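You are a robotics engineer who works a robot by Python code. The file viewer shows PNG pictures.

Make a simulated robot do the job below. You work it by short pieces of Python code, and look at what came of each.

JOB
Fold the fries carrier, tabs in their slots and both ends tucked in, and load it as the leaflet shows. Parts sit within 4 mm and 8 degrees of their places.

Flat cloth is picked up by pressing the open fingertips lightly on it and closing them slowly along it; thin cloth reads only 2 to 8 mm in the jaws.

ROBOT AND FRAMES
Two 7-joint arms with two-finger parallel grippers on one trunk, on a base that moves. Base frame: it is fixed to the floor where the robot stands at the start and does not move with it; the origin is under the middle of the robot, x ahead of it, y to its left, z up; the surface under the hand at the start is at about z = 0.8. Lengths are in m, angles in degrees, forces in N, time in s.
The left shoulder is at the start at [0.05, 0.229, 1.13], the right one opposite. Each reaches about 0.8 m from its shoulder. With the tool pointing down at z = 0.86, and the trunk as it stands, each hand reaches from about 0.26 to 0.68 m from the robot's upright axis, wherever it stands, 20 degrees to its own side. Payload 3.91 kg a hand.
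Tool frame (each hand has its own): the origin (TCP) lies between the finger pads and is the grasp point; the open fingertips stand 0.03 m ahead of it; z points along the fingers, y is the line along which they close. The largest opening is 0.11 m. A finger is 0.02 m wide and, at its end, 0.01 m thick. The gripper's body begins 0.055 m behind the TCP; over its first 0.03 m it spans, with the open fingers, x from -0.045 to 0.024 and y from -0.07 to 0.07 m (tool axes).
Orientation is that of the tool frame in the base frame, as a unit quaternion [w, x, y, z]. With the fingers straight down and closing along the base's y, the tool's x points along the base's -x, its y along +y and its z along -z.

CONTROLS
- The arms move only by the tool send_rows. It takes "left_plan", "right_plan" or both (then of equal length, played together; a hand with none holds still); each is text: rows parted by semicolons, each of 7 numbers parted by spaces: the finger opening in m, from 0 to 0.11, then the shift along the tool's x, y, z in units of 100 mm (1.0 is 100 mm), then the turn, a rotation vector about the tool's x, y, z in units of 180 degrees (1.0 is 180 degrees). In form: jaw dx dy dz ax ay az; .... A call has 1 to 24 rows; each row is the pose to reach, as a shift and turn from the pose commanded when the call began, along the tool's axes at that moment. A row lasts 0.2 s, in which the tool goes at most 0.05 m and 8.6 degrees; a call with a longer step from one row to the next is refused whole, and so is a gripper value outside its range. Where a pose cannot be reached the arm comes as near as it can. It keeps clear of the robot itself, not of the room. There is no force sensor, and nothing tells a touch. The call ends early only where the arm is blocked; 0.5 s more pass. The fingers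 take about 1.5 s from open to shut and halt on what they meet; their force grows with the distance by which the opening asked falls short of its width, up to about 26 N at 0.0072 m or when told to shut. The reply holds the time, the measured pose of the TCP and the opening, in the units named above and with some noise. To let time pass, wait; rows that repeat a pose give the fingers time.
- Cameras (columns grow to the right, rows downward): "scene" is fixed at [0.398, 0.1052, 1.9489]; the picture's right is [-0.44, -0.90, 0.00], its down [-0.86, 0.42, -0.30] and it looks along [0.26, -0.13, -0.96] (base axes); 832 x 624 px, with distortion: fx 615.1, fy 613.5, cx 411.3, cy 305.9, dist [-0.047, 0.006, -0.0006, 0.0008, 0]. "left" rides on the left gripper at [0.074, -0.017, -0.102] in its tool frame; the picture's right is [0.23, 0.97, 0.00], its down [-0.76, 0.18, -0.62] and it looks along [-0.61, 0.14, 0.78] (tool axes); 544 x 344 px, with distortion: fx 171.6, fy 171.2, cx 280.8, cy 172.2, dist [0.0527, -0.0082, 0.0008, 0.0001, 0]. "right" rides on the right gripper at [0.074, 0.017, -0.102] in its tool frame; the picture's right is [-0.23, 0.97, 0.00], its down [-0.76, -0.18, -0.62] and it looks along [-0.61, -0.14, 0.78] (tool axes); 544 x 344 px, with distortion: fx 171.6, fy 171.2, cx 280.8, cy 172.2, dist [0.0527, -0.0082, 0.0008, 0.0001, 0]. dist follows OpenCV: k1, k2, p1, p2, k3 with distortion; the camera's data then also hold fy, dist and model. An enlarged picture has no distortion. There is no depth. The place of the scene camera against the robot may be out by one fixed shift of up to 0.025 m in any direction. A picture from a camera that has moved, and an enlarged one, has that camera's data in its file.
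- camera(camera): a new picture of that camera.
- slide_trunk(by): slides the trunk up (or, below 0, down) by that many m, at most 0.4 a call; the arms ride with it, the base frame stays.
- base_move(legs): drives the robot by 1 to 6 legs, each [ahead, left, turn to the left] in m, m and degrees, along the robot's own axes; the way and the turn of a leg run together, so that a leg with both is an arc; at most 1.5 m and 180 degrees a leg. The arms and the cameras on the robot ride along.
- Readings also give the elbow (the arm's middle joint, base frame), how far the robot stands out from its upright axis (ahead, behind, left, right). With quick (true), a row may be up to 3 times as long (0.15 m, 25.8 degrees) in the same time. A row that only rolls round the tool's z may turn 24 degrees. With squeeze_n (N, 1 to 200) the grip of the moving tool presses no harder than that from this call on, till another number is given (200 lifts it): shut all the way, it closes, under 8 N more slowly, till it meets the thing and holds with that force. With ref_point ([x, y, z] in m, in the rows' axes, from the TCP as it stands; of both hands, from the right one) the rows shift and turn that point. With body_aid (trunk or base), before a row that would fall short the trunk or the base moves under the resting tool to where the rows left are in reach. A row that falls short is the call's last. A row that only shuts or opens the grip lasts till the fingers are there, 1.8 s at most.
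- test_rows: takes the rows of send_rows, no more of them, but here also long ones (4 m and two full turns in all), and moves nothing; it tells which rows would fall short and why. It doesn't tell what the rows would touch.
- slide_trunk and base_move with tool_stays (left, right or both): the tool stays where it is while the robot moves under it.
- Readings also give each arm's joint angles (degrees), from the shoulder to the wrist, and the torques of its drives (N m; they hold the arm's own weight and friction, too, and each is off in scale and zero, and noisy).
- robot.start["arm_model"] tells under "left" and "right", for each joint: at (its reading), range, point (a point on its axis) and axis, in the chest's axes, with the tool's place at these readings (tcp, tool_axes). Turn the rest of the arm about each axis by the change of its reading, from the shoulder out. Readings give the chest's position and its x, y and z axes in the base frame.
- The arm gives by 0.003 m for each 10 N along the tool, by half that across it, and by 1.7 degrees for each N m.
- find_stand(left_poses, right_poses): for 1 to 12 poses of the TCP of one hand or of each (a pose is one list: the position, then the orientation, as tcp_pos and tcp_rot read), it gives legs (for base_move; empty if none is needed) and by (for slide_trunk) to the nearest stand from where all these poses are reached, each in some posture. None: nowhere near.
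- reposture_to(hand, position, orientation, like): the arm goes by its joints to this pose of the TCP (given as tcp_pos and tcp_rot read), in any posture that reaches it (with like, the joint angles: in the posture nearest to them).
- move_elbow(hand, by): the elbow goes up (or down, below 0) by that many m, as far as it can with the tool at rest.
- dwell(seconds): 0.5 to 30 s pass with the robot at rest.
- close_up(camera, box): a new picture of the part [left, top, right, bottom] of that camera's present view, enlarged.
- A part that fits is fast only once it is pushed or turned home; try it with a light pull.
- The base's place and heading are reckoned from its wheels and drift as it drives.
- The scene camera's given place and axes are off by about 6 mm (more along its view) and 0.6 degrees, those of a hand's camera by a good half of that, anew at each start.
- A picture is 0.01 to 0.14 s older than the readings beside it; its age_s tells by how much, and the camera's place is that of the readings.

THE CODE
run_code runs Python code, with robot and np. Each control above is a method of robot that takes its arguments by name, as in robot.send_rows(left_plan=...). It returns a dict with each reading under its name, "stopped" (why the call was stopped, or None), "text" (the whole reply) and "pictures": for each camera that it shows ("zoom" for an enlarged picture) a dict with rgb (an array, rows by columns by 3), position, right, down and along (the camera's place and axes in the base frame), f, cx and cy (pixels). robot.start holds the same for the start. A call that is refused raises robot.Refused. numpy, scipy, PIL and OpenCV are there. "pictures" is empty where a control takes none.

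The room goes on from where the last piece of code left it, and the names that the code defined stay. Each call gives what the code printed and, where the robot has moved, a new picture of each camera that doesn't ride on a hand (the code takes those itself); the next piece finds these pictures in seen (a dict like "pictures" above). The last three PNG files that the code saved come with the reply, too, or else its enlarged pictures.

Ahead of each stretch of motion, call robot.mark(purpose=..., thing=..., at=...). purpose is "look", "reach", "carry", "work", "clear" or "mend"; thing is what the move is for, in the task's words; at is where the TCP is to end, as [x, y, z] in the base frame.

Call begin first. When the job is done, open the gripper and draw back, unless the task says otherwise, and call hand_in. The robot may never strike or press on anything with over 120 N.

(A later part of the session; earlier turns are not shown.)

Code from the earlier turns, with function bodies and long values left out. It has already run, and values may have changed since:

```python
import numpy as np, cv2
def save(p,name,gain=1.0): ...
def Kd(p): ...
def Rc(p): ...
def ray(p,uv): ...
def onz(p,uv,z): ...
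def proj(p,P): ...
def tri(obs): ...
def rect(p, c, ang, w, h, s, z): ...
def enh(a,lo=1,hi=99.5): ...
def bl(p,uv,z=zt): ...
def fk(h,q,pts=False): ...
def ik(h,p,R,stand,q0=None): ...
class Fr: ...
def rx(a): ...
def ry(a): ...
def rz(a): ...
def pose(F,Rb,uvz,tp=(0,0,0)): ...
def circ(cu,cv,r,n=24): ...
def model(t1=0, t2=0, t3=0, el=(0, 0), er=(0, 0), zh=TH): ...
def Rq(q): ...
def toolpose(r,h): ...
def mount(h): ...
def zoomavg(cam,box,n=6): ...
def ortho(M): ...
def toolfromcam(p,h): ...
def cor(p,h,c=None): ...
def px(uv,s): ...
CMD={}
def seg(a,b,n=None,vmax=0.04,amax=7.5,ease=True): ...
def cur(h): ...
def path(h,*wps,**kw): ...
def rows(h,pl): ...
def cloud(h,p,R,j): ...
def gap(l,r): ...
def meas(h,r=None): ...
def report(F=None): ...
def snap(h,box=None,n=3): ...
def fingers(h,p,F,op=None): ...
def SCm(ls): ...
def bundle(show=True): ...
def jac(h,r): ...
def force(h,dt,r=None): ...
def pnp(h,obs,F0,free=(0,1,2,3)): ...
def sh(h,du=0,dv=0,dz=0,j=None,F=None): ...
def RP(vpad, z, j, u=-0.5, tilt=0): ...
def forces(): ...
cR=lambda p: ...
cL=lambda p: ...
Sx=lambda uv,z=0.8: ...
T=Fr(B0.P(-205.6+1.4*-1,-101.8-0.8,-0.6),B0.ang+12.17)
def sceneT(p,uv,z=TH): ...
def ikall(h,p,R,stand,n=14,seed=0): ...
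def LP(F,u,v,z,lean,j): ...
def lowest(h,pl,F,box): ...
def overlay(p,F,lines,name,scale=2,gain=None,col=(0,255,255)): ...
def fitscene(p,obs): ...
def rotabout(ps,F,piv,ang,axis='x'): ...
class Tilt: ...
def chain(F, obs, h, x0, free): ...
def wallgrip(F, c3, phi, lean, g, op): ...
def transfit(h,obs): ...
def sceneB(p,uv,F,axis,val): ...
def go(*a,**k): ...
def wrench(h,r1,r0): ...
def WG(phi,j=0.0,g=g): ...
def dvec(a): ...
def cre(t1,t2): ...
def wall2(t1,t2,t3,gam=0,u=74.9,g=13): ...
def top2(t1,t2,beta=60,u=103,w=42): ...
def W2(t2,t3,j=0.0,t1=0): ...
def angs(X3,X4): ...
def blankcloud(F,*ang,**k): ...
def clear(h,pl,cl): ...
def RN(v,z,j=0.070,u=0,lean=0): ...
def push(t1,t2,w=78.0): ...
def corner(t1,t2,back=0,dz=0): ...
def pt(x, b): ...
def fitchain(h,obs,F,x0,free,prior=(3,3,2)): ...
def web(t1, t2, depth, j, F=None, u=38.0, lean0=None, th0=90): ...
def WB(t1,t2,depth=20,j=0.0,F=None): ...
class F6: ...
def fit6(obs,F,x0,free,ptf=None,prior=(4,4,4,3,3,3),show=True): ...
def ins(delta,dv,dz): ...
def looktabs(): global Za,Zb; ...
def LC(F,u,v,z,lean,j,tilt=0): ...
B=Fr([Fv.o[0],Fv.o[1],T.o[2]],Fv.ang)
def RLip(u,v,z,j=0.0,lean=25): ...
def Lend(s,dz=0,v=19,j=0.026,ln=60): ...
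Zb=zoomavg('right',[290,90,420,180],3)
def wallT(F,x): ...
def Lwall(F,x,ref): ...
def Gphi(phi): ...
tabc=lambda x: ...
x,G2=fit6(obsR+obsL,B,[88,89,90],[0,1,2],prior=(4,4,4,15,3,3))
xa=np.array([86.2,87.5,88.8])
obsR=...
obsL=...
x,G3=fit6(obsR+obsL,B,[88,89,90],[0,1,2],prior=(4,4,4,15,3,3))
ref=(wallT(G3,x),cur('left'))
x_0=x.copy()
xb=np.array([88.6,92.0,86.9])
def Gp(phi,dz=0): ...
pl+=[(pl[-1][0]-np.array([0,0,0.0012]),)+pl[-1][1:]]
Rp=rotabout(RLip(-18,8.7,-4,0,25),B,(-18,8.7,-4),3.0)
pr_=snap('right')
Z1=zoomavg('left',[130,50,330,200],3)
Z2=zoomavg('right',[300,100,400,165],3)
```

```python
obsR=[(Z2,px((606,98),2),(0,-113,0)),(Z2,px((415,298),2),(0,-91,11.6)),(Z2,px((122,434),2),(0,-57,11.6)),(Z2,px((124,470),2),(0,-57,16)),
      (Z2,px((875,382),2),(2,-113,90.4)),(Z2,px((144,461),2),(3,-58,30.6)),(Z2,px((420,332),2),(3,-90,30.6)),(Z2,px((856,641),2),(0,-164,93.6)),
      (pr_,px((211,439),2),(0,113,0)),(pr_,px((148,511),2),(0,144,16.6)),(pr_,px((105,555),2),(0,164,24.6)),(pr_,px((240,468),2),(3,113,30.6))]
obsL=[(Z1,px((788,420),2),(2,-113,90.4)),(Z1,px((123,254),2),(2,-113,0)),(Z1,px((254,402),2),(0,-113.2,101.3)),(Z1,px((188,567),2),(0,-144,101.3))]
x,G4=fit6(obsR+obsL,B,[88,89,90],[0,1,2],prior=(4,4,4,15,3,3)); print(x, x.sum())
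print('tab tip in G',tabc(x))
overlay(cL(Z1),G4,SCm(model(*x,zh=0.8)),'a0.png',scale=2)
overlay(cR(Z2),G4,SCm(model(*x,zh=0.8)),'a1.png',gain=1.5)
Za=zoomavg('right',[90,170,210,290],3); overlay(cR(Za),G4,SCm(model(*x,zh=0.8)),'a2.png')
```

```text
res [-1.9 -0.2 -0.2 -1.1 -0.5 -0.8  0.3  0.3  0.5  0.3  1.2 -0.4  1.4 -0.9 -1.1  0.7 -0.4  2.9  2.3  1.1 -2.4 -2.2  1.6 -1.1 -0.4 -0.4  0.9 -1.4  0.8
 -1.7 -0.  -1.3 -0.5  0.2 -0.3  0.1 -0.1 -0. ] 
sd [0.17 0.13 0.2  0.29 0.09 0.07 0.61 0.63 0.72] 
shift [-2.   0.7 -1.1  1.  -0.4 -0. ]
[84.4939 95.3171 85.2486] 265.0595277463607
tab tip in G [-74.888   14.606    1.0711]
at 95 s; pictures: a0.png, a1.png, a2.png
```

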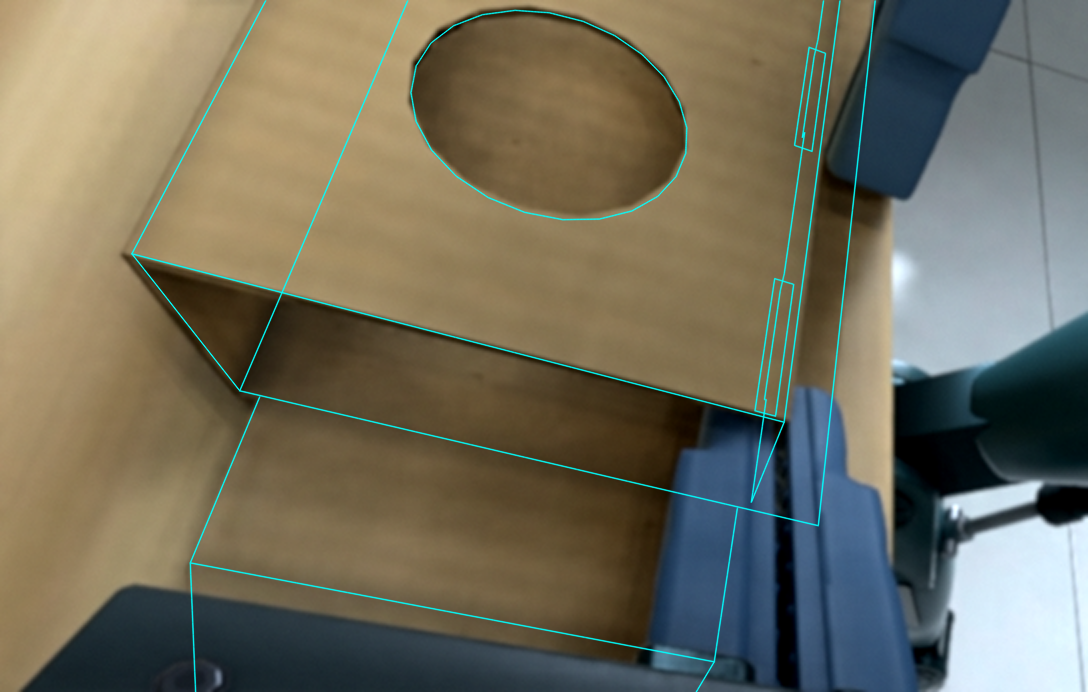

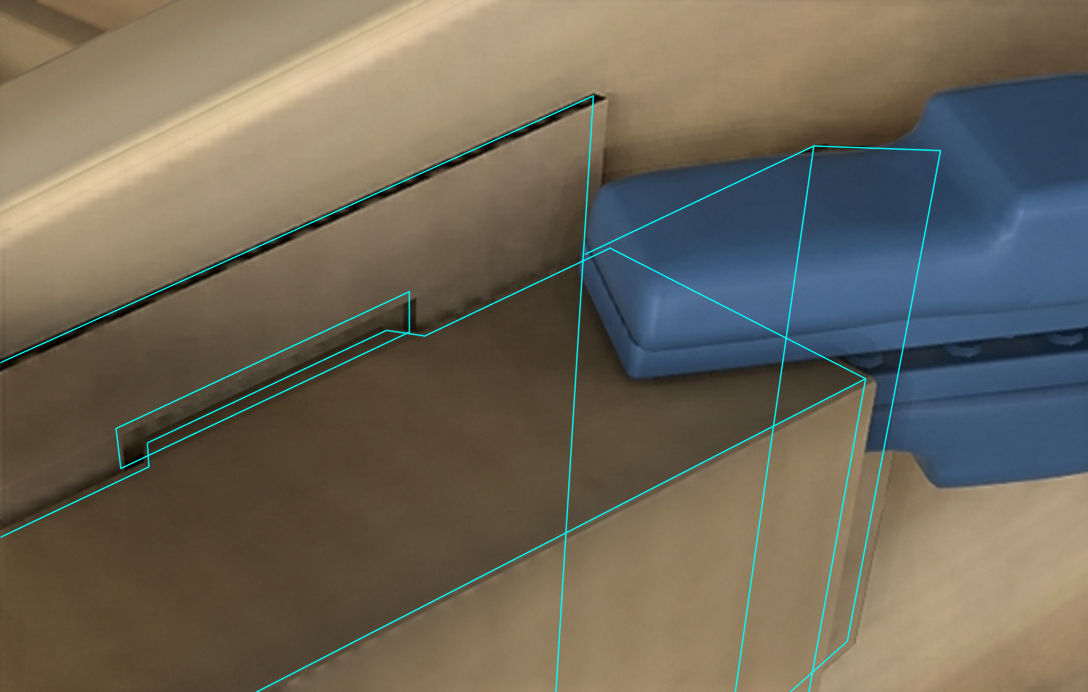

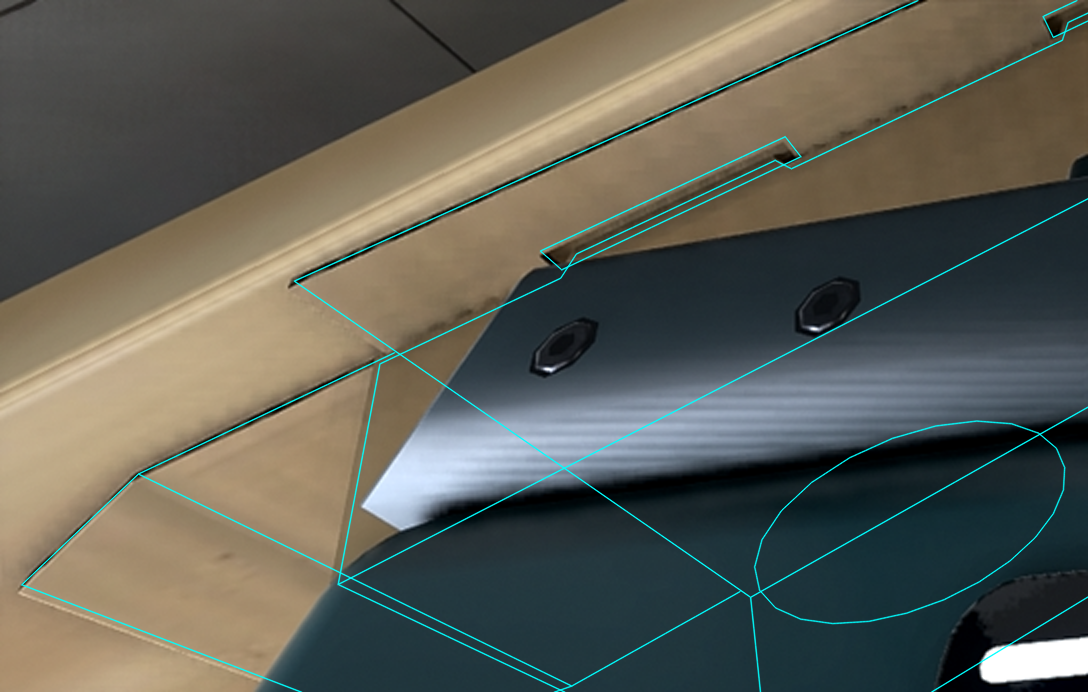

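```python
def Lfeat():
    Z=zoomavg('left',[130,50,330,200],3); g=Z['rgb'].mean(2).astype(np.float32); return Z,g
def track(g0,g1,uv,w=14,s=10):
    x_,y_=[int(round(a)) for a in uv]; t=g0[y_-w:y_+w+1,x_-w:x_+w+1]; S=g1[y_-w-s:y_+w+s+1,x_-w-s:x_+w+s+1]
    m=cv2.matchTemplate(cv2.resize(S,None,fx=4,fy=4,interpolation=cv2.INTER_CUBIC),cv2.resize(t,None,fx=4,fy=4,interpolation=cv2.INTER_CUBIC),cv2.TM_CCOEFF_NORMED)
    _,mx,_,l=cv2.minMaxLoc(m); return np.round((np.array(l)/4-s)*2,1),round(mx,2)
g4=Z1['rgb'].mean(2).astype(np.float32)
pm,Rm=meas('left'); ref=(wallT(G4,x),(CMD['left'][0]+B.M@np.array([0,0.7,0.3])/1000,CMD['left'][1],0.0))
xb=np.array([89.3,90.6,87.6]); print(tabc(xb))
tgt=Lwall(G4,xb,ref); print(B.inv(tgt[0]))
r11=go(left=path('left',tgt+(3,),ease=False),right=path('right',rotabout(RLip(-18,8.7,-7,0,25),B,(-18,8.7,-7),3.0)+(2,),ease=False))
Z1,g5=Lfeat(); print('top back',track(g4,g5,(64,129)),'base back',track(g4,g5,(124,200)),'front',track(g4,g5,(388,208)))
overlay(cL(Z1),B,[],'a0.png',scale=2)
Z2=zoomavg('right',[300,100,400,165],3); overlay(cR(Z2),B,[],'a1.png',gain=1.5)
pr_=snap('right'); pr_['cam']='right'; overlay(cR(pr_),B,[],'r.png')
```

```text
[-74.888   13.1952   0.9897]
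[-131.0733   16.2303   28.2051]
t 95.7
left tcp [-130.    17.8   28.7] err [1.  1.5 0.5] rot [-0.03 -0.15 -0.03] open 0.0009 q [65.1, 68.4, -106.9, 121.7, -43.7, 23.6, -89.5]
right tcp [-12.7  -1.6  31.6] err [-1.   1.3  9. ] rot [0.54 0.69 0.1 ] open 0.0001 q [96.7, 22.2, -125.6, 128.3, -123.9, 37.9, -62.1]
top back (array([1., 1.]), 1.0) base back (array([0., 0.]), 0.92) front (array([0., 0.]), 1.0)
at 96 s; pictures: scene, a0.png, a1.png, r.png
```

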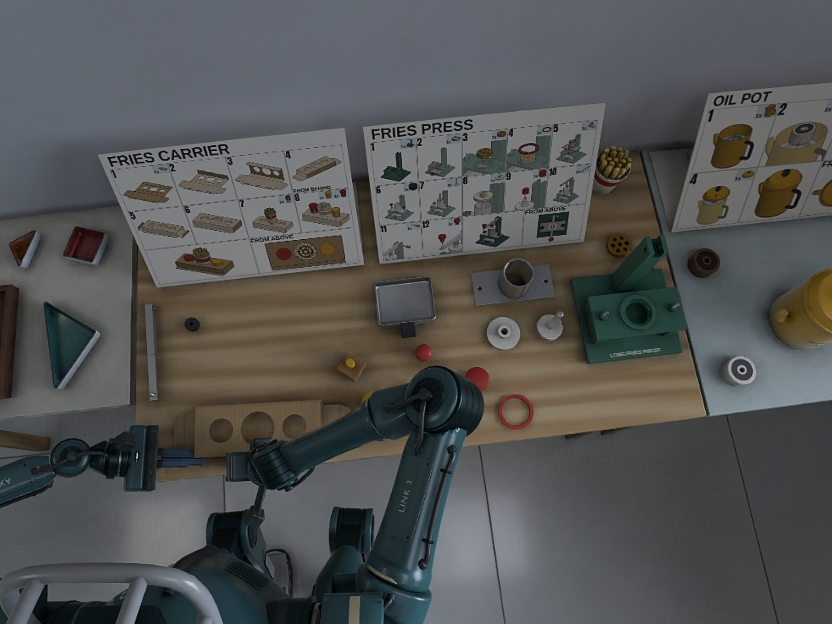

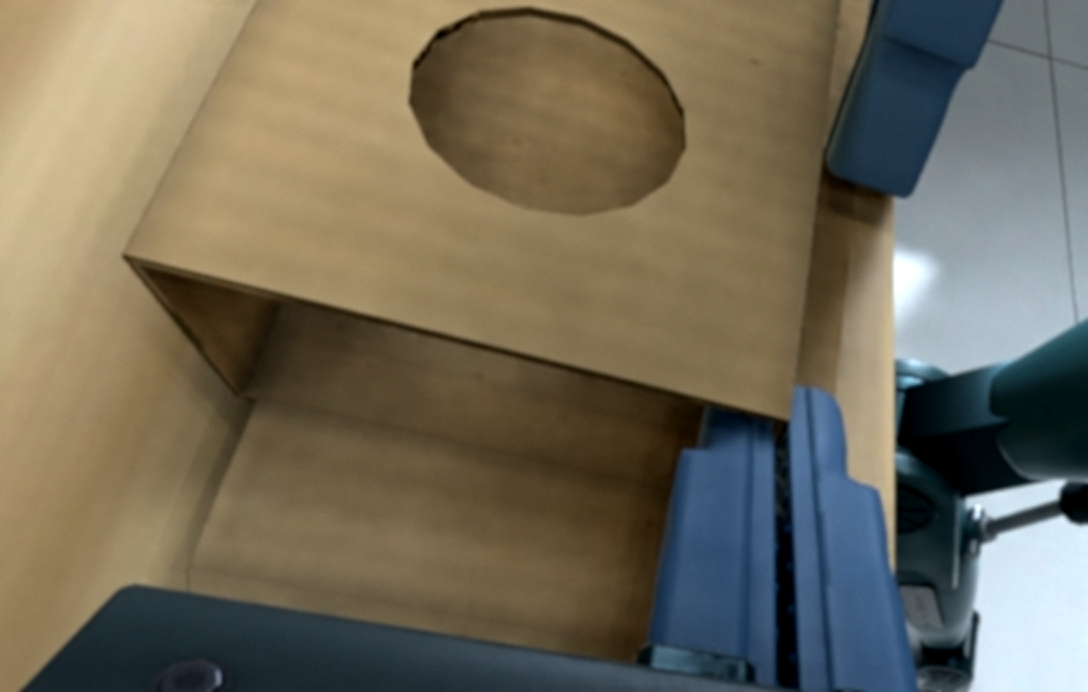

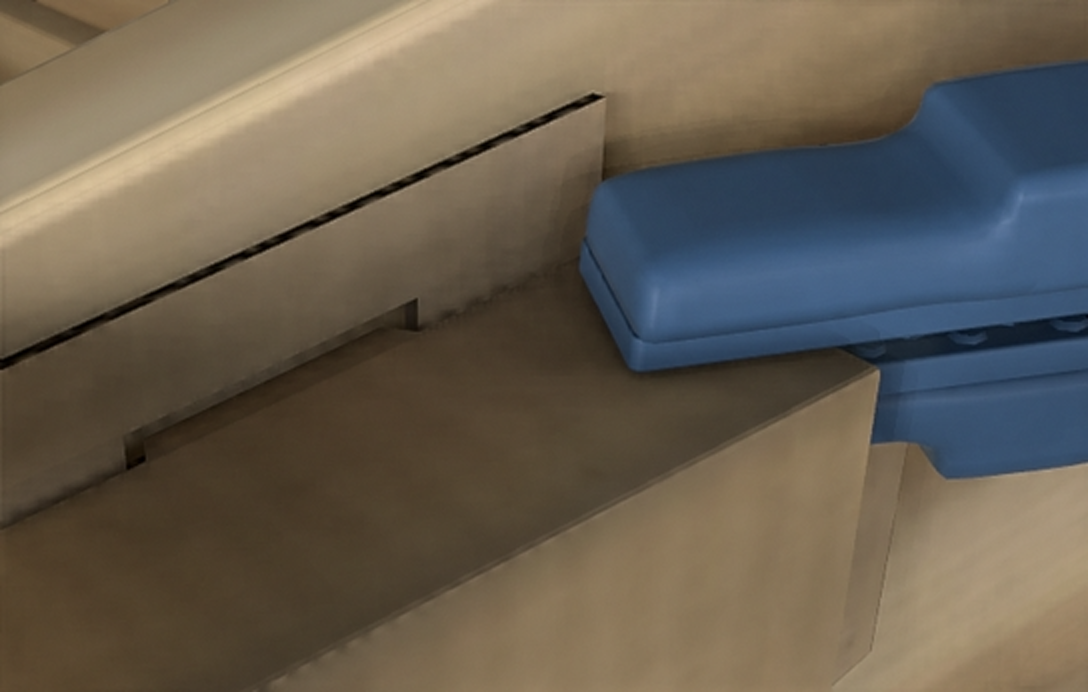

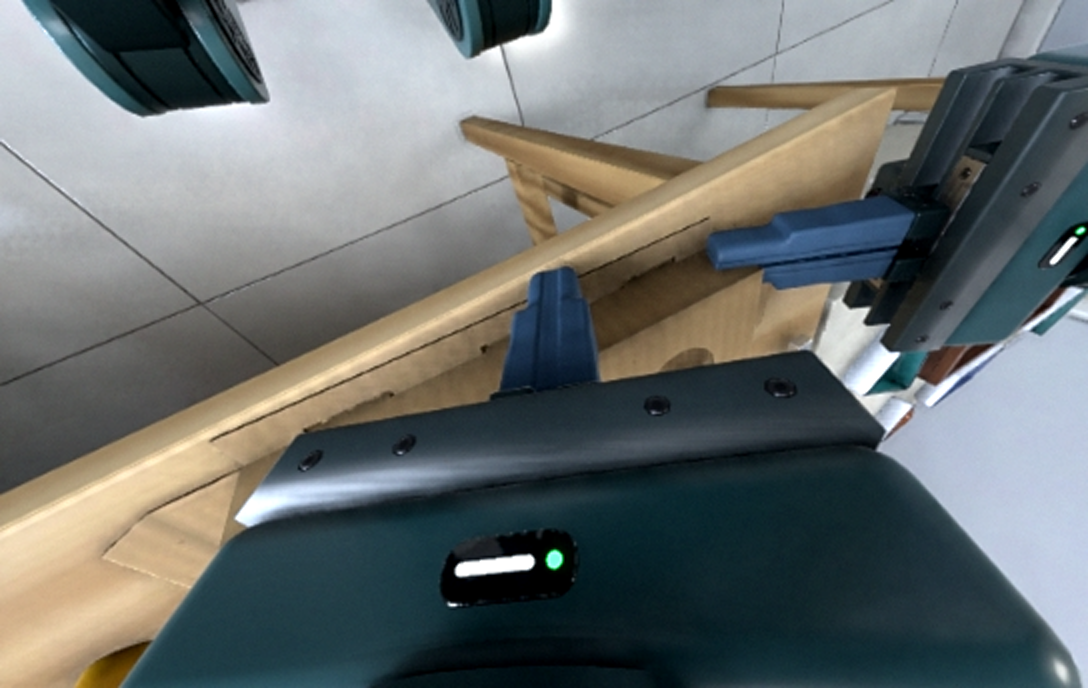

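```python
Zs=zoomavg('scene',[160,385,280,475],4); print(Zs['rgb'].shape); overlay(Zs,B,[],'a0.png',scale=1)
Zs2=zoomavg('scene',[260,380,380,470],4); overlay(Zs2,B,[],'a1.png',scale=1)
```

```text
(627, 832, 3)
at 96 s; pictures: a0.png, a1.png
```

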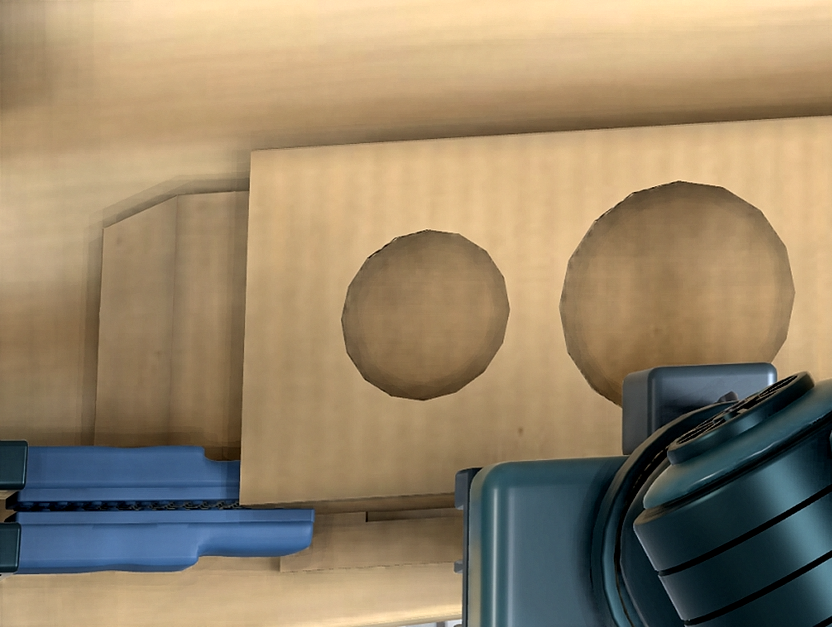

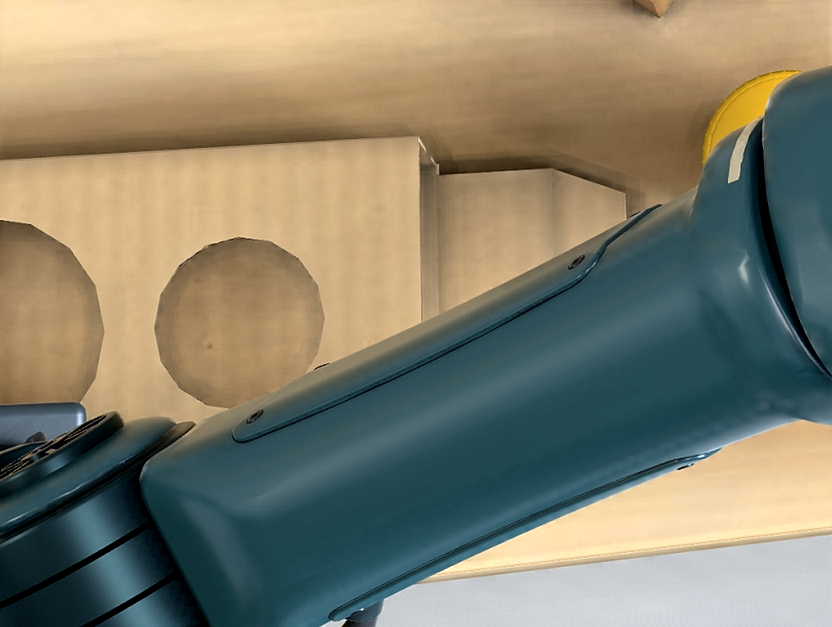

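```python
def sB(p,uv,z): return B.inv(T.P(*sceneT(p,uv,z)))
for phi in (1.0,3.0):
    Ft=F6(B.P(0,0,0),B.M@rx(phi)); out={}
    for nm,p,uv,m in [('topBL',Zs,(251,151),(-114.4,109.5,35.8)),('topFL',Zs,(239,504),(-114.4,16.5,35.8)),('flapB',Zs,(177,196),(-145.7,102.5,1.6)),('tuckB',Zs,(104,228),(-166,94.7,1.6)),('lip',Zs,(280,572),(-114.4,0,1.6)),('slot',Zs,(366,521),(-92,11.7,1.6)),
                      ('topBR',Zs2,(419,138),(114.4,109.5,35.8)),('baseBR',Zs2,(439,165),(114.4,106.5,1)),('flapBR',Zs2,(552,169),(145.7,102.5,1.6)),('tuckBR',Zs2,(626,192),(166,94.7,1.6))]:
        z=B.inv(Ft.P(*m))[2]; q=Ft.inv(B.P(*sB(p,uv,z))); print(phi,nm,np.round(q,1),'d',np.round(q-m,1)[:2])
```

```text
1.0 topBL [-116.5  111.1   35.8] d [-2.1  1.6]
1.0 topFL [-115.9   18.8   35.8] d [-1.5  2.3]
1.0 flapB [-148.3  104.7    1.6] d [-2.6  2.2]
1.0 tuckB [-168.    97.     1.6] d [-2.   2.3]
1.0 lip [-115.9    2.2    1.6] d [-1.5  2.2]
1.0 slot [-93.2  14.3   1.6] d [-1.2  2.6]
1.0 topBR [112.8 111.2  35.8] d [-1.6  1.7]
1.0 baseBR [113.2 108.5   1. ] d [-1.2  2. ]
1.0 flapBR [144.2 105.5   1.5] d [-1.5  3. ]
1.0 tuckBR [164.2  98.2   1.5] d [-1.8  3.5]
3.0 topBL [-115.2  111.8   35.7] d [-0.8  2.3]
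3.0 topFL [-115.7   20.1   35.6] d [-1.3  3.6]
3.0 flapB [-147.   104.2    1.5] d [-1.3  1.7]
3.0 tuckB [-166.7   96.7    1.5] d [-0.7  2. ]
3.0 lip [-115.9    2.3    1.5] d [-1.5  2.3]
3.0 slot [-93.1  14.4   1.5] d [-1.1  2.7]
3.0 topBR [113.3 112.   35.7] d [-1.1  2.5]
3.0 baseBR [113.7 108.1   0.9] d [-0.7  1.6]
3.0 flapBR [144.5 105.3   1.5] d [-1.2  2.8]
3.0 tuckBR [164.6  97.9   1.4] d [-1.4  3.2]
at 96 s; pictures: none, as the robot has not moved
```

```python
bc=blankcloud(F6(B.P(-1.5,0.5,-1),B.M@rx(3)),85,95,85)
Lflat=rotabout(cur('left'),B,(0,0.7,0),-2.8)
pr=path('right',RLip(-16,5,14,0,25)+(2,),RLip(0,8,50,0,25)+(2,),RLip(12,40,57,0,25)+(1,),RLip(13,66,52,0,25)+(2,),RLip(-9,67,6,0,25)+(3,),RLip(-11,67,-3,0,25)+(2,),ease=False)
Hc=np.array([B.inv(p[0]) for p in pr]); 
def holecloud(F,*ang):
    c=blankcloud(F,*ang); q=F.inv(c); c2,c3=cre(ang[0],ang[1]); vc=(c2[1]+c3[1])/2
    keep=np.ones(len(q),bool)
    for cu,r in((-66.8,22.2),(0,31.3),(66.8,22.2)): keep&=~((np.hypot(q[:,0]-cu,q[:,1]-vc)<r)&(q[:,2]>25))
    return c[keep]
hc=holecloud(F6(B.P(-1.5,0.5,-1),B.M@rx(2)),85,95,85)
print(clear('right',pr,hc)); go(right=pr,test=True)
```

```text
[ 8. 10. 10. 16. 20. 18. 17. 13. 11. 10.  9.  8.]
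rows 12 hand gap 0.069 0
every row is in reach
at 96 s; pictures: scene
```

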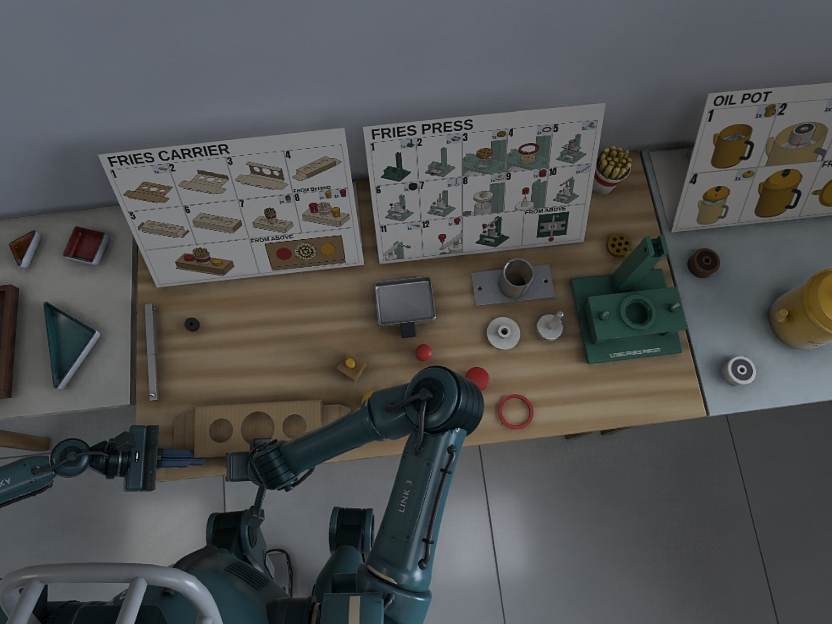

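```python
pr=path('right',RLip(-16,5,14,0,25)+(2,),RLip(0,8,50,0,25)+(2,),RLip(12,40,57,0,25)+(1,),RLip(13,65,52,0,25)+(2,),RLip(-9,65.5,6,0,25)+(3,),RLip(-11,65.5,-6,0,25)+(2,),ease=False)
Lflat=rotabout(cur('left'),B,(0,0.7,0),-2.8); Lflat=(Lflat[0]+B.M@np.array([0,0.8,0])/1000,)+Lflat[1:]
robot.mark(purpose='mend',thing='fries carrier: hold its floor flat to reseat the tabs square',at=[float(v) for v in pr[-1][0]])
r12=go(right=pr,left=[cur('left')]*3+path('left',Lflat+(3,),ease=False))
pr_=snap('right'); pr_['cam']='right'; overlay(cR(pr_),B,SCm(model(85,95,85,zh=0.8)),'r.png')
Z1,g6=Lfeat(); print('top back',track(g4,g6,(64,129)),'base back',track(g4,g6,(124,200)))
overlay(cL(Z1),B,SCm(model(85,95,85,zh=0.8)),'a0.png',scale=2)
```

```text
t 98.4
left tcp [-130.9   18.7   28.2] err [0.2 0.3 0.8] rot [ 0.46 -0.35  0.23] open 0.0009 q [64.2, 67.5, -106.4, 119.9, -42.0, 25.3, -89.3]
right tcp [-2.2 54.1 31.4] err [ 2.5 -1.4  7.3] rot [ 0.28  0.29 -0.37] open 0.0001 q [98.3, 23.5, -126.2, 116.8, -100.9, 32.0, -85.9]
top back (array([ 1. , -3.5]), 0.96) base back (array([ 0.5, -2.5]), 0.96)
at 98 s; pictures: scene, r.png, a0.png
```

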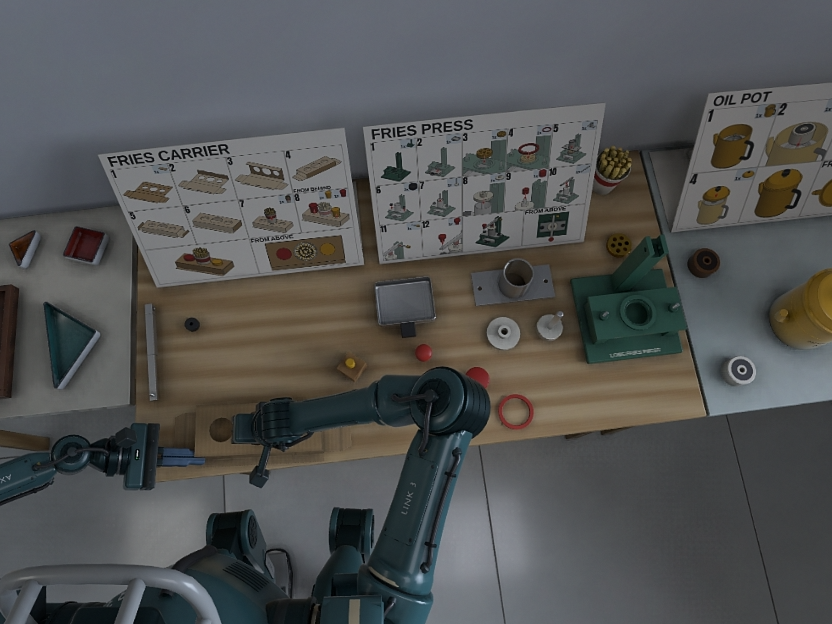

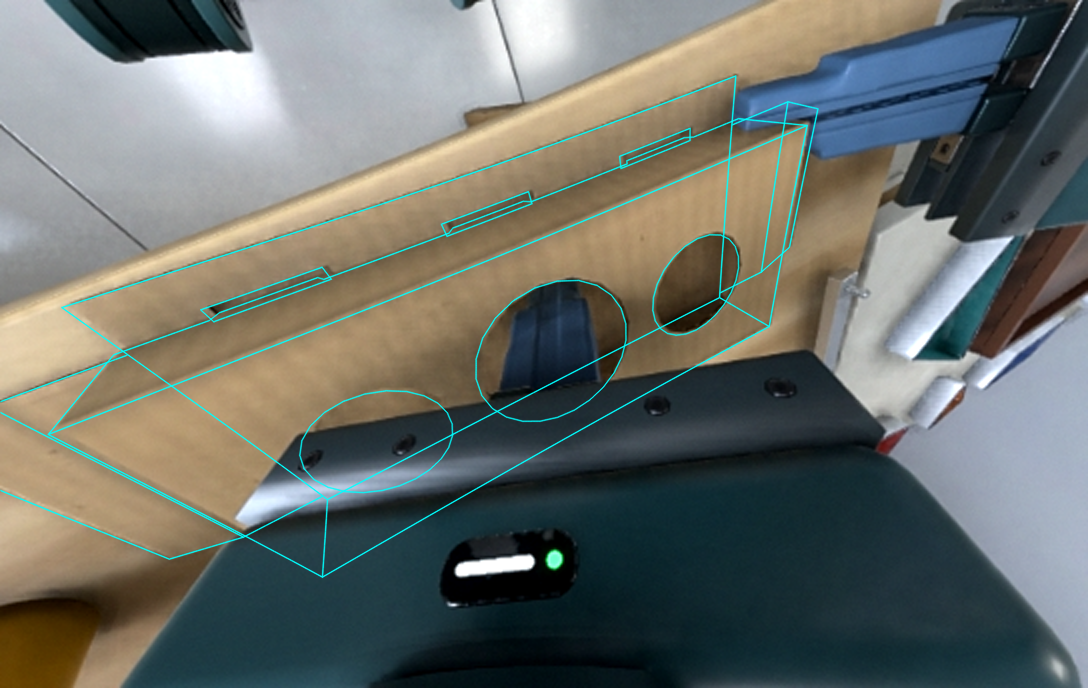

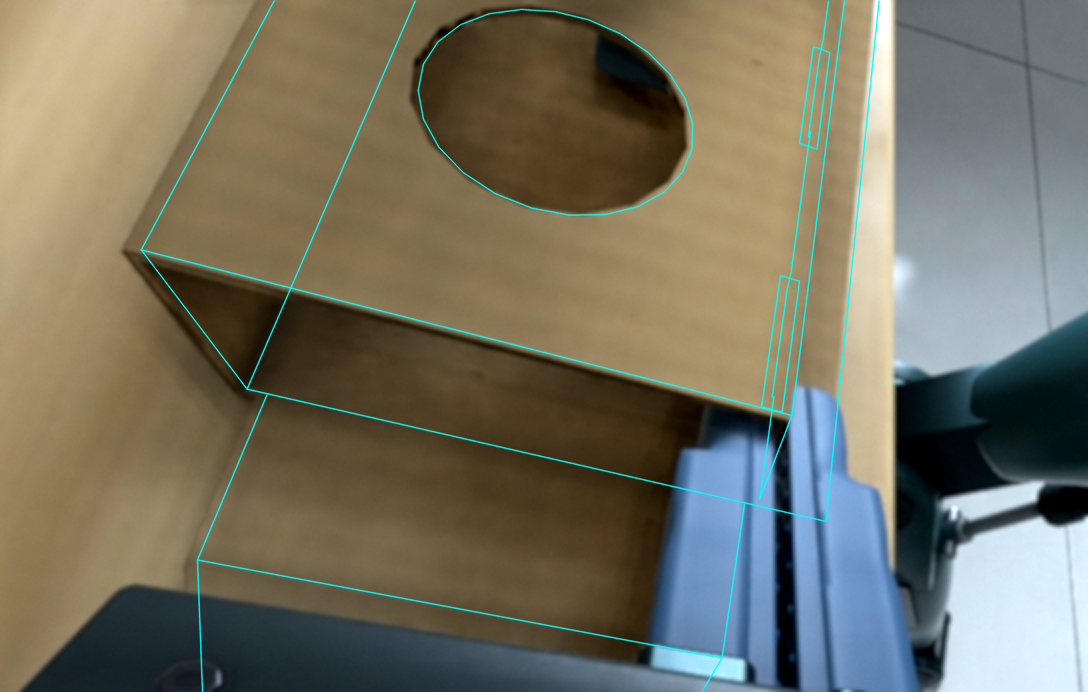

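```python
Lh=cur('left')
r13=go(left=[Lh]+path('left',sh('left',dz=7.5)+(4,),ease=False),right=path('right',RLip(-11,65.5,-12.5,0,25)+(2,),ease=False))
def look3():
    global Za,Zb,Z1
    Za=zoomavg('right',[10,110,190,230],3); overlay(cR(Za),B,[],'a0.png')
    Zb=zoomavg('right',[290,20,420,105],3); overlay(cR(Zb),B,[],'a1.png')
    Z1,g=Lfeat(); overlay(cL(Z1),B,[],'a2.png'); return g
g7=look3()
```

```text
t 99.6
left tcp [-131.1   18.2   34.5] err [-0.  -0.2 -0.4] rot [ 0.17 -0.22  0.35] open 0.0009 q [65.5, 68.1, -106.7, 121.0, -42.8, 25.4, -87.5]
right tcp [-2.2 54.1 31.3] err [ 2.5 -1.4 13.7] rot [ 0.28  0.29 -0.37] open 0.0001 q [98.3, 23.6, -126.1, 116.8, -100.6, 32.1, -86.1]
at 100 s; pictures: scene, a0.png, a1.png, a2.png
```

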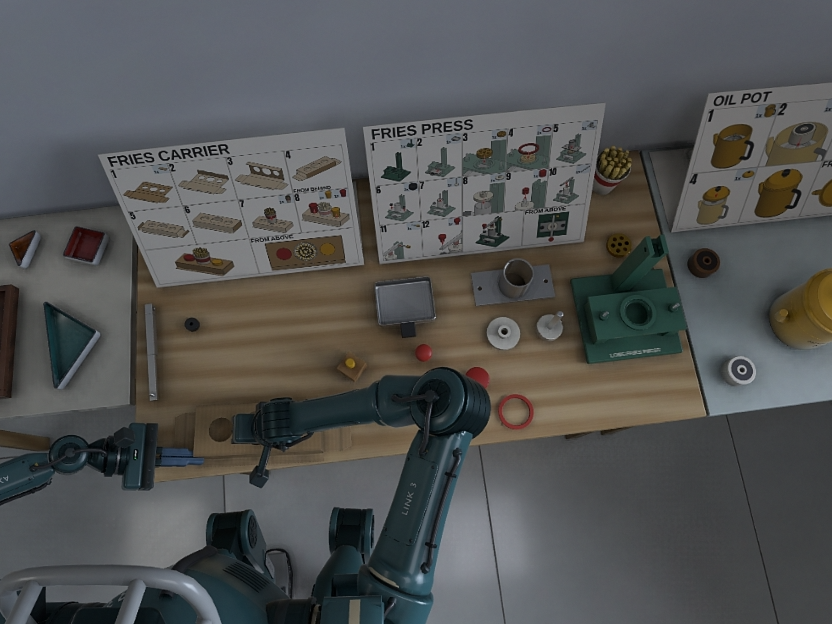

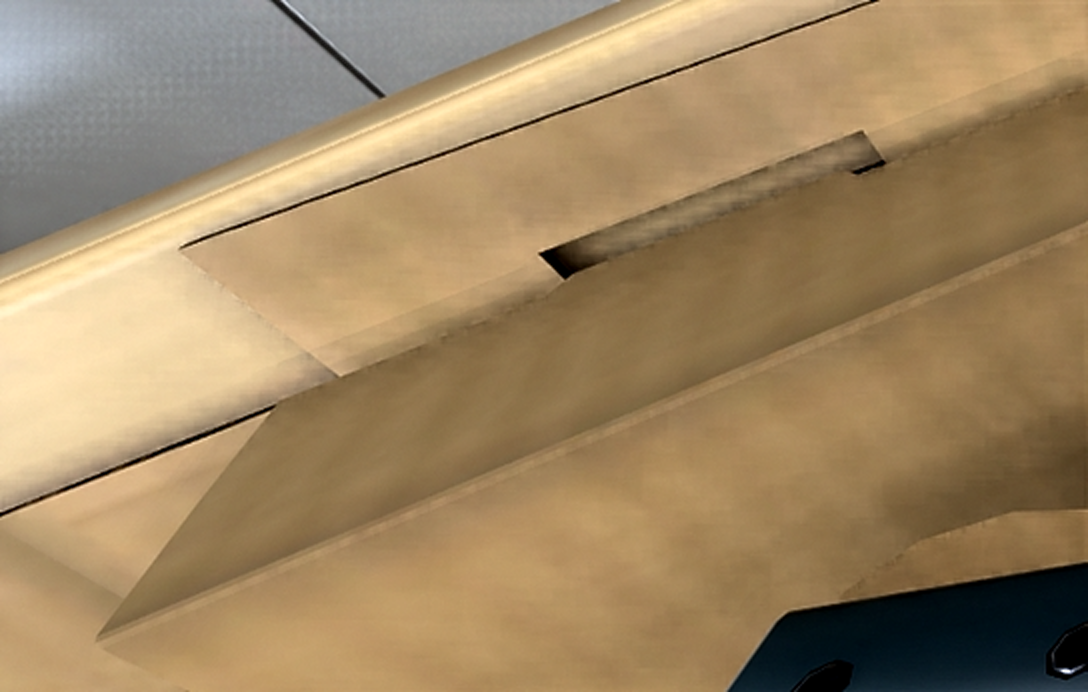

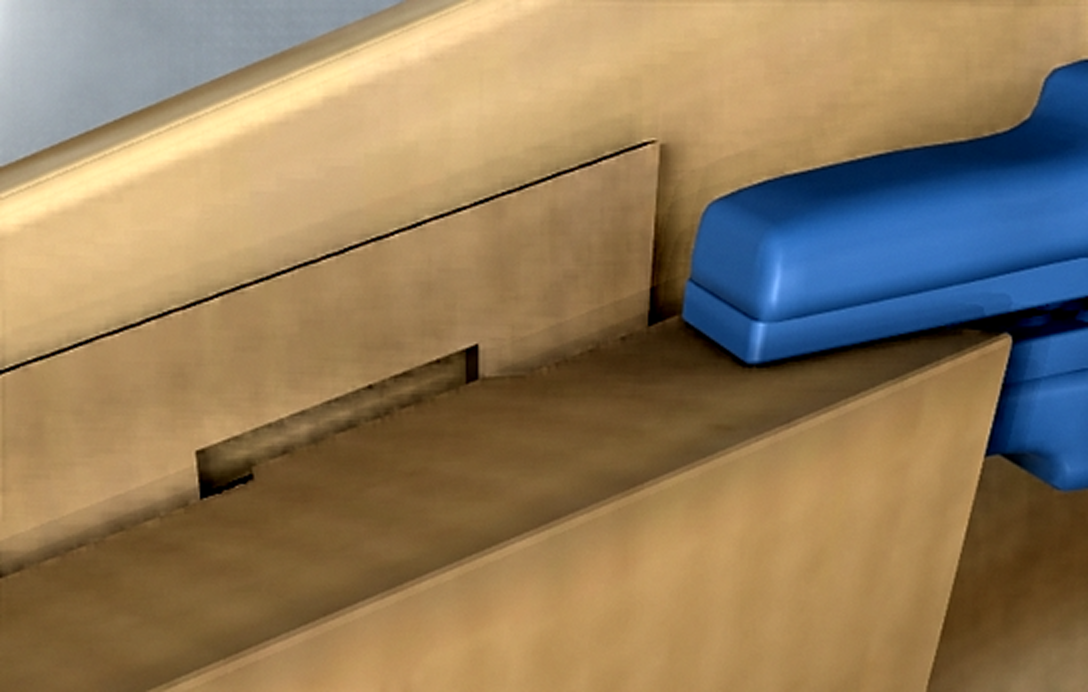

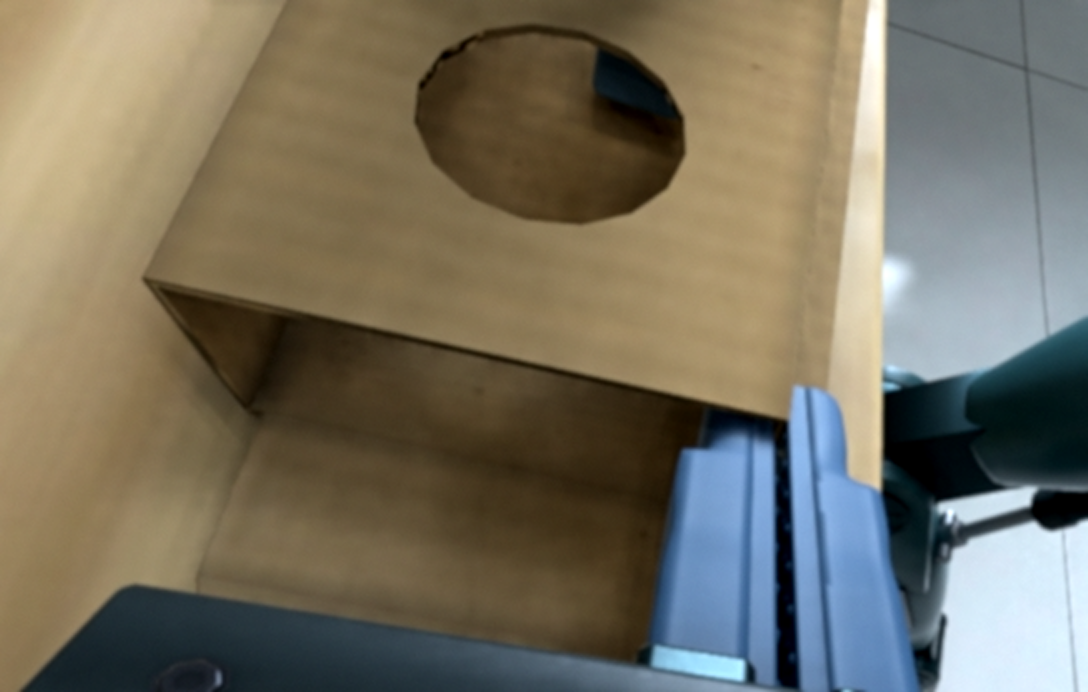

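```python
obsR=[(Za,px((180,249),2),(0,113,0)),(Za,px((539,254),2),(0,91,11.6)),(Za,px((863,130),2),(0,57,11.6)),(Za,px((885,162),2),(0,57,16)),(Za,px((566,279),2),(0,91,16)),
      (Za,px((276,404),2),(3,113,30.6)),(Za,px((101,644),2),(2,113,90.4)),(Za,px((852,174),2),(3,58,30.6)),
      (Zb,px((659,143),2),(0,-113,0)),(Zb,px((479,344),2),(0,-91,11.6)),(Zb,px((197,451),2),(0,-57,11.6)),(Zb,px((200,499),2),(0,-57,16)),
      (Zb,px((1011,339),2),(2,-113,90.4)),(Zb,px((253,467),2),(3,-60,33.8)),(Zb,px((253,481),2),(3,-58,30.6))]
obsL=[(Z1,px((788,420),2),(2,-113,90.4)),(Z1,px((144,279),2),(2,-113,0)),(Z1,px((260,415),2),(0,-113.2,101.3)),(Z1,px((198,577),2),(0,-144,101.3))]
x,G5=fit6(obsR+obsL,B,[88,89,90],[0,1,2],prior=(4,4,4,0.5,1,3)); print(x, x.sum())
print('tab tip in G',tabc(x))
```

```text
res [ 0.4 -1.  -2.  -0.6 -1.2 -0.2 -0.1  0.8  1.3  3.5  1.2 -2.9 -0.9  1.   2.4  0.1 -0.7 -0.3  0.1 -0.2 -0.9  0.  -0.   0.5  0.7  1.3 -0.2 -0.3  0.7
 -0.7 -0.2  0.3  1.   0.1  1.7 -0.1  0.5 -0.1 -0.4  0.  -0.2  0.5 -0.  -0. ] 
sd [0.11 0.07 0.15 0.32 0.1  0.04 0.42 0.44 0.42] 
shift [-1.6  0.1 -0.8  0.3 -0.  -0. ]
[85.2095 91.2192 88.7851] 265.21379631792985
tab tip in G [-74.888   14.4494   6.4984]
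at 100 s; pictures: none, as the robot has not moved
```

```python
ref=(wallT(G5,x),cur('left')); x_0=x.copy()
xb=np.array([89.9,88.9,90.9]); print(tabc(xb))
tgt=Lwall(G5,xb,ref); print(B.inv(tgt[0]))
r14=go(left=path('left',tgt+(3,),ease=False),right=path('right',RLip(-11,65.5,-6,0,25)+(2,),ease=False))
g8=look3()
```

```text
[-74.888   14.1699   2.7163]
[-131.0738   15.8339   31.3363]
t 100.7
left tcp [-130.    16.4   31.4] err [1.1 0.5 0.1] rot [-0.04 -0.3   0.24] open 0.0009 q [63.9, 68.9, -106.4, 122.3, -44.6, 22.3, -90.7]
right tcp [-2.3 54.2 31.4] err [ 2.3 -1.3  7.3] rot [ 0.2   0.14 -0.33] open 0.0001 q [98.4, 23.5, -126.0, 116.8, -100.4, 32.4, -86.2]
at 101 s; pictures: scene, a0.png, a1.png, a2.png
```

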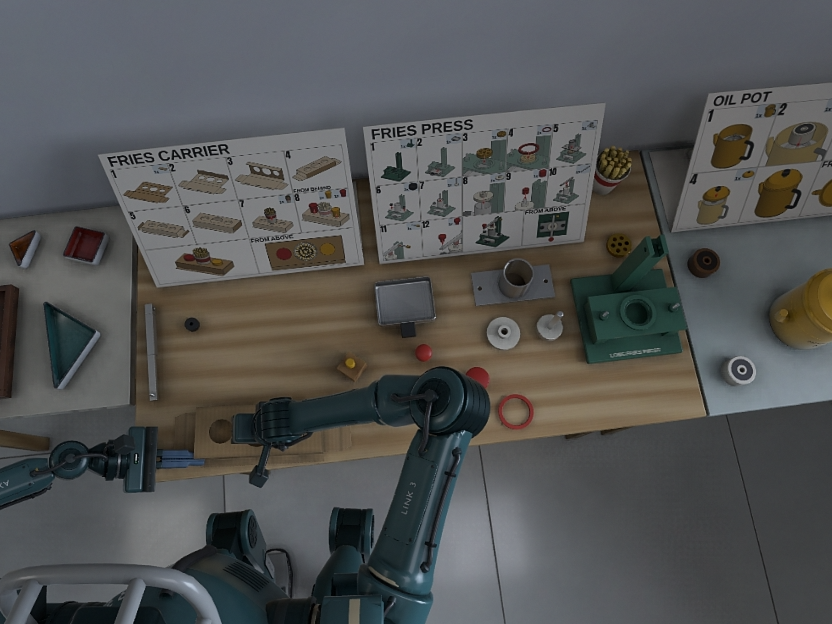

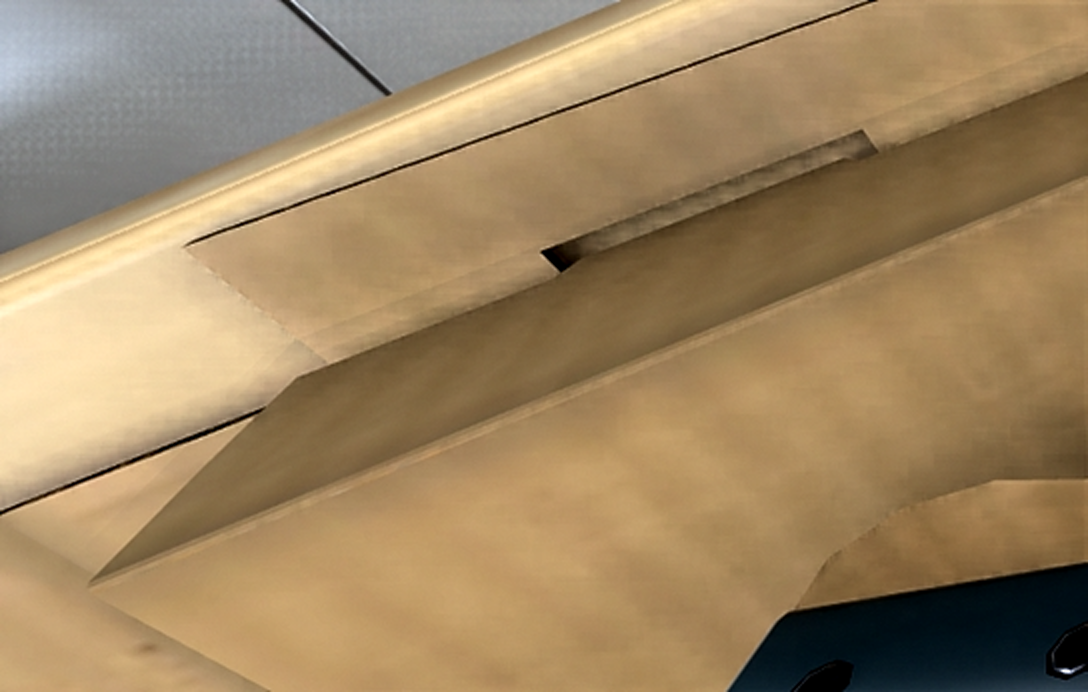

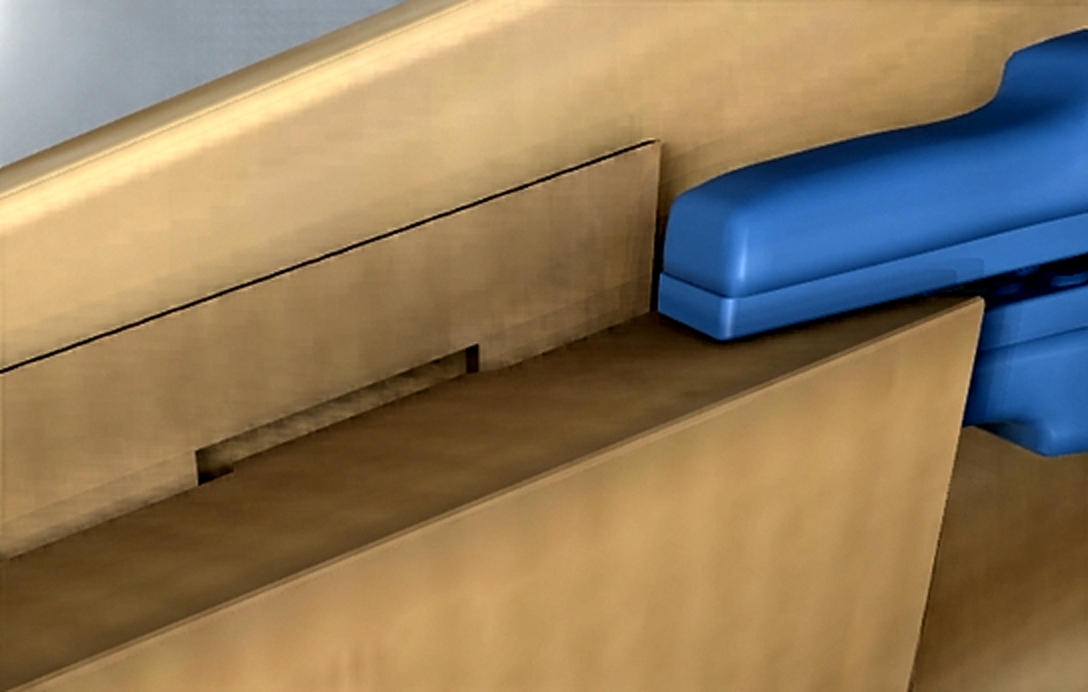

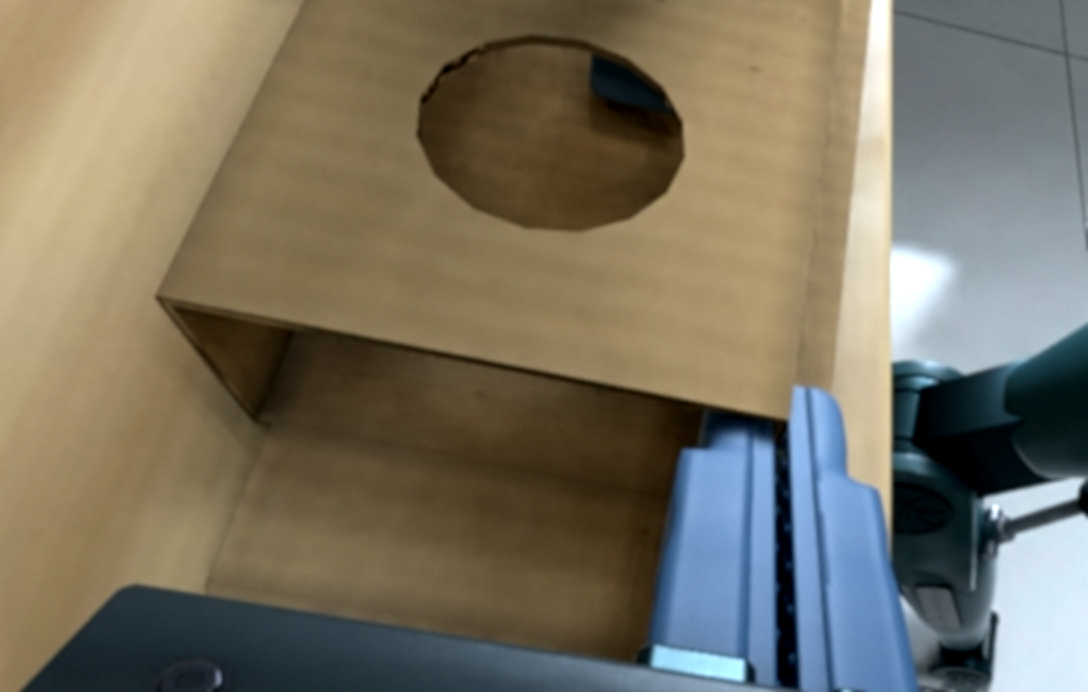

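```python
obsR=[(Za,px((185,247),2),(0,113,0)),(Za,px((541,252),2),(0,91,11.6)),(Za,px((863,129),2),(0,57,11.6)),
      (Za,px((297,378),2),(3,113,30.6)),(Za,px((90,588),2),(2,113,90.4)),(Za,px((857,160),2),(3,58,30.6)),
      (Zb,px((660,143),2),(0,-113,0)),(Zb,px((479,344),2),(0,-91,11.6)),(Zb,px((195,451),2),(0,-57,11.6)),
      (Zb,px((983,301),2),(2,-113,90.4)),(Zb,px((233,462),2),(3,-60,33.8)),(Zb,px((233,472),2),(3,-58,30.6))]
obsL=[(Z1,px((788,420),2),(2,-113,90.4)),(Z1,px((157,297),2),(2,-113,0)),(Z1,px((268,428),2),(0,-113.2,101.3)),(Z1,px((207,584),2),(0,-144,101.3))]
x,G6=fit6(obsR+obsL,B,[88,89,90],[0,1,2],prior=(4,4,4,0.5,1,3)); print(x, x.sum())
print('tab tip in G',tabc(x))
```

```text
res [ 0.7 -0.2 -1.4  0.3 -0.3  0.5  0.2 -1.1 -0.1  0.6  1.  -0.  -0.5 -0.   0.6  0.1  0.2  0.4  0.4  0.4 -0.3  0.1  0.2 -0.1 -0.1  1.1  1.5  0.1  1.5
 -0.9  0.5 -0.3 -0.4 -0.  -0.2  0.8 -0.  -0. ] 
sd [0.13 0.08 0.17 0.32 0.11 0.04 0.4  0.43 0.43] 
shift [-1.5 -0.1 -0.8  0.4 -0.  -0.1]
[89.9265 88.7033 91.2368] 269.86666807528354
tab tip in G [-74.888   14.2596   2.9876]
at 101 s; pictures: none, as the robot has not moved
```

```python
tgt=sh('left',dz=-4.6)
robot.mark(purpose='work',thing='fries carrier: push the tabs home in their slots',at=[float(v) for v in tgt[0]])
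r15=go(left=path('left',tgt+(3,),ease=False))
wrench('left',r15,r14)
g9=look3()
```

```text
t 101.5
left tcp [-130.8   15.8   28.6] err [ 0.3 -0.   1.9] rot [ 0.05 -0.17  0.21] open 0.0009 q [63.2, 68.6, -106.0, 121.8, -44.4, 22.4, -91.4]
right tcp [-2.4 54.2 31.4] err [ 2.2 -1.3  7.3] rot [ 0.2   0.14 -0.33] open 0.0001 q [98.3, 23.5, -126.0, 116.8, -100.5, 32.4, -86.1]
left dtorque [-0.91 -0.73 -0.44 -2.09  0.05 -0.22  0.01] F [-0.8 -5.9  9.1] M [0.393 1.778 0.771]
at 102 s; pictures: scene, a0.png, a1.png, a2.png
```

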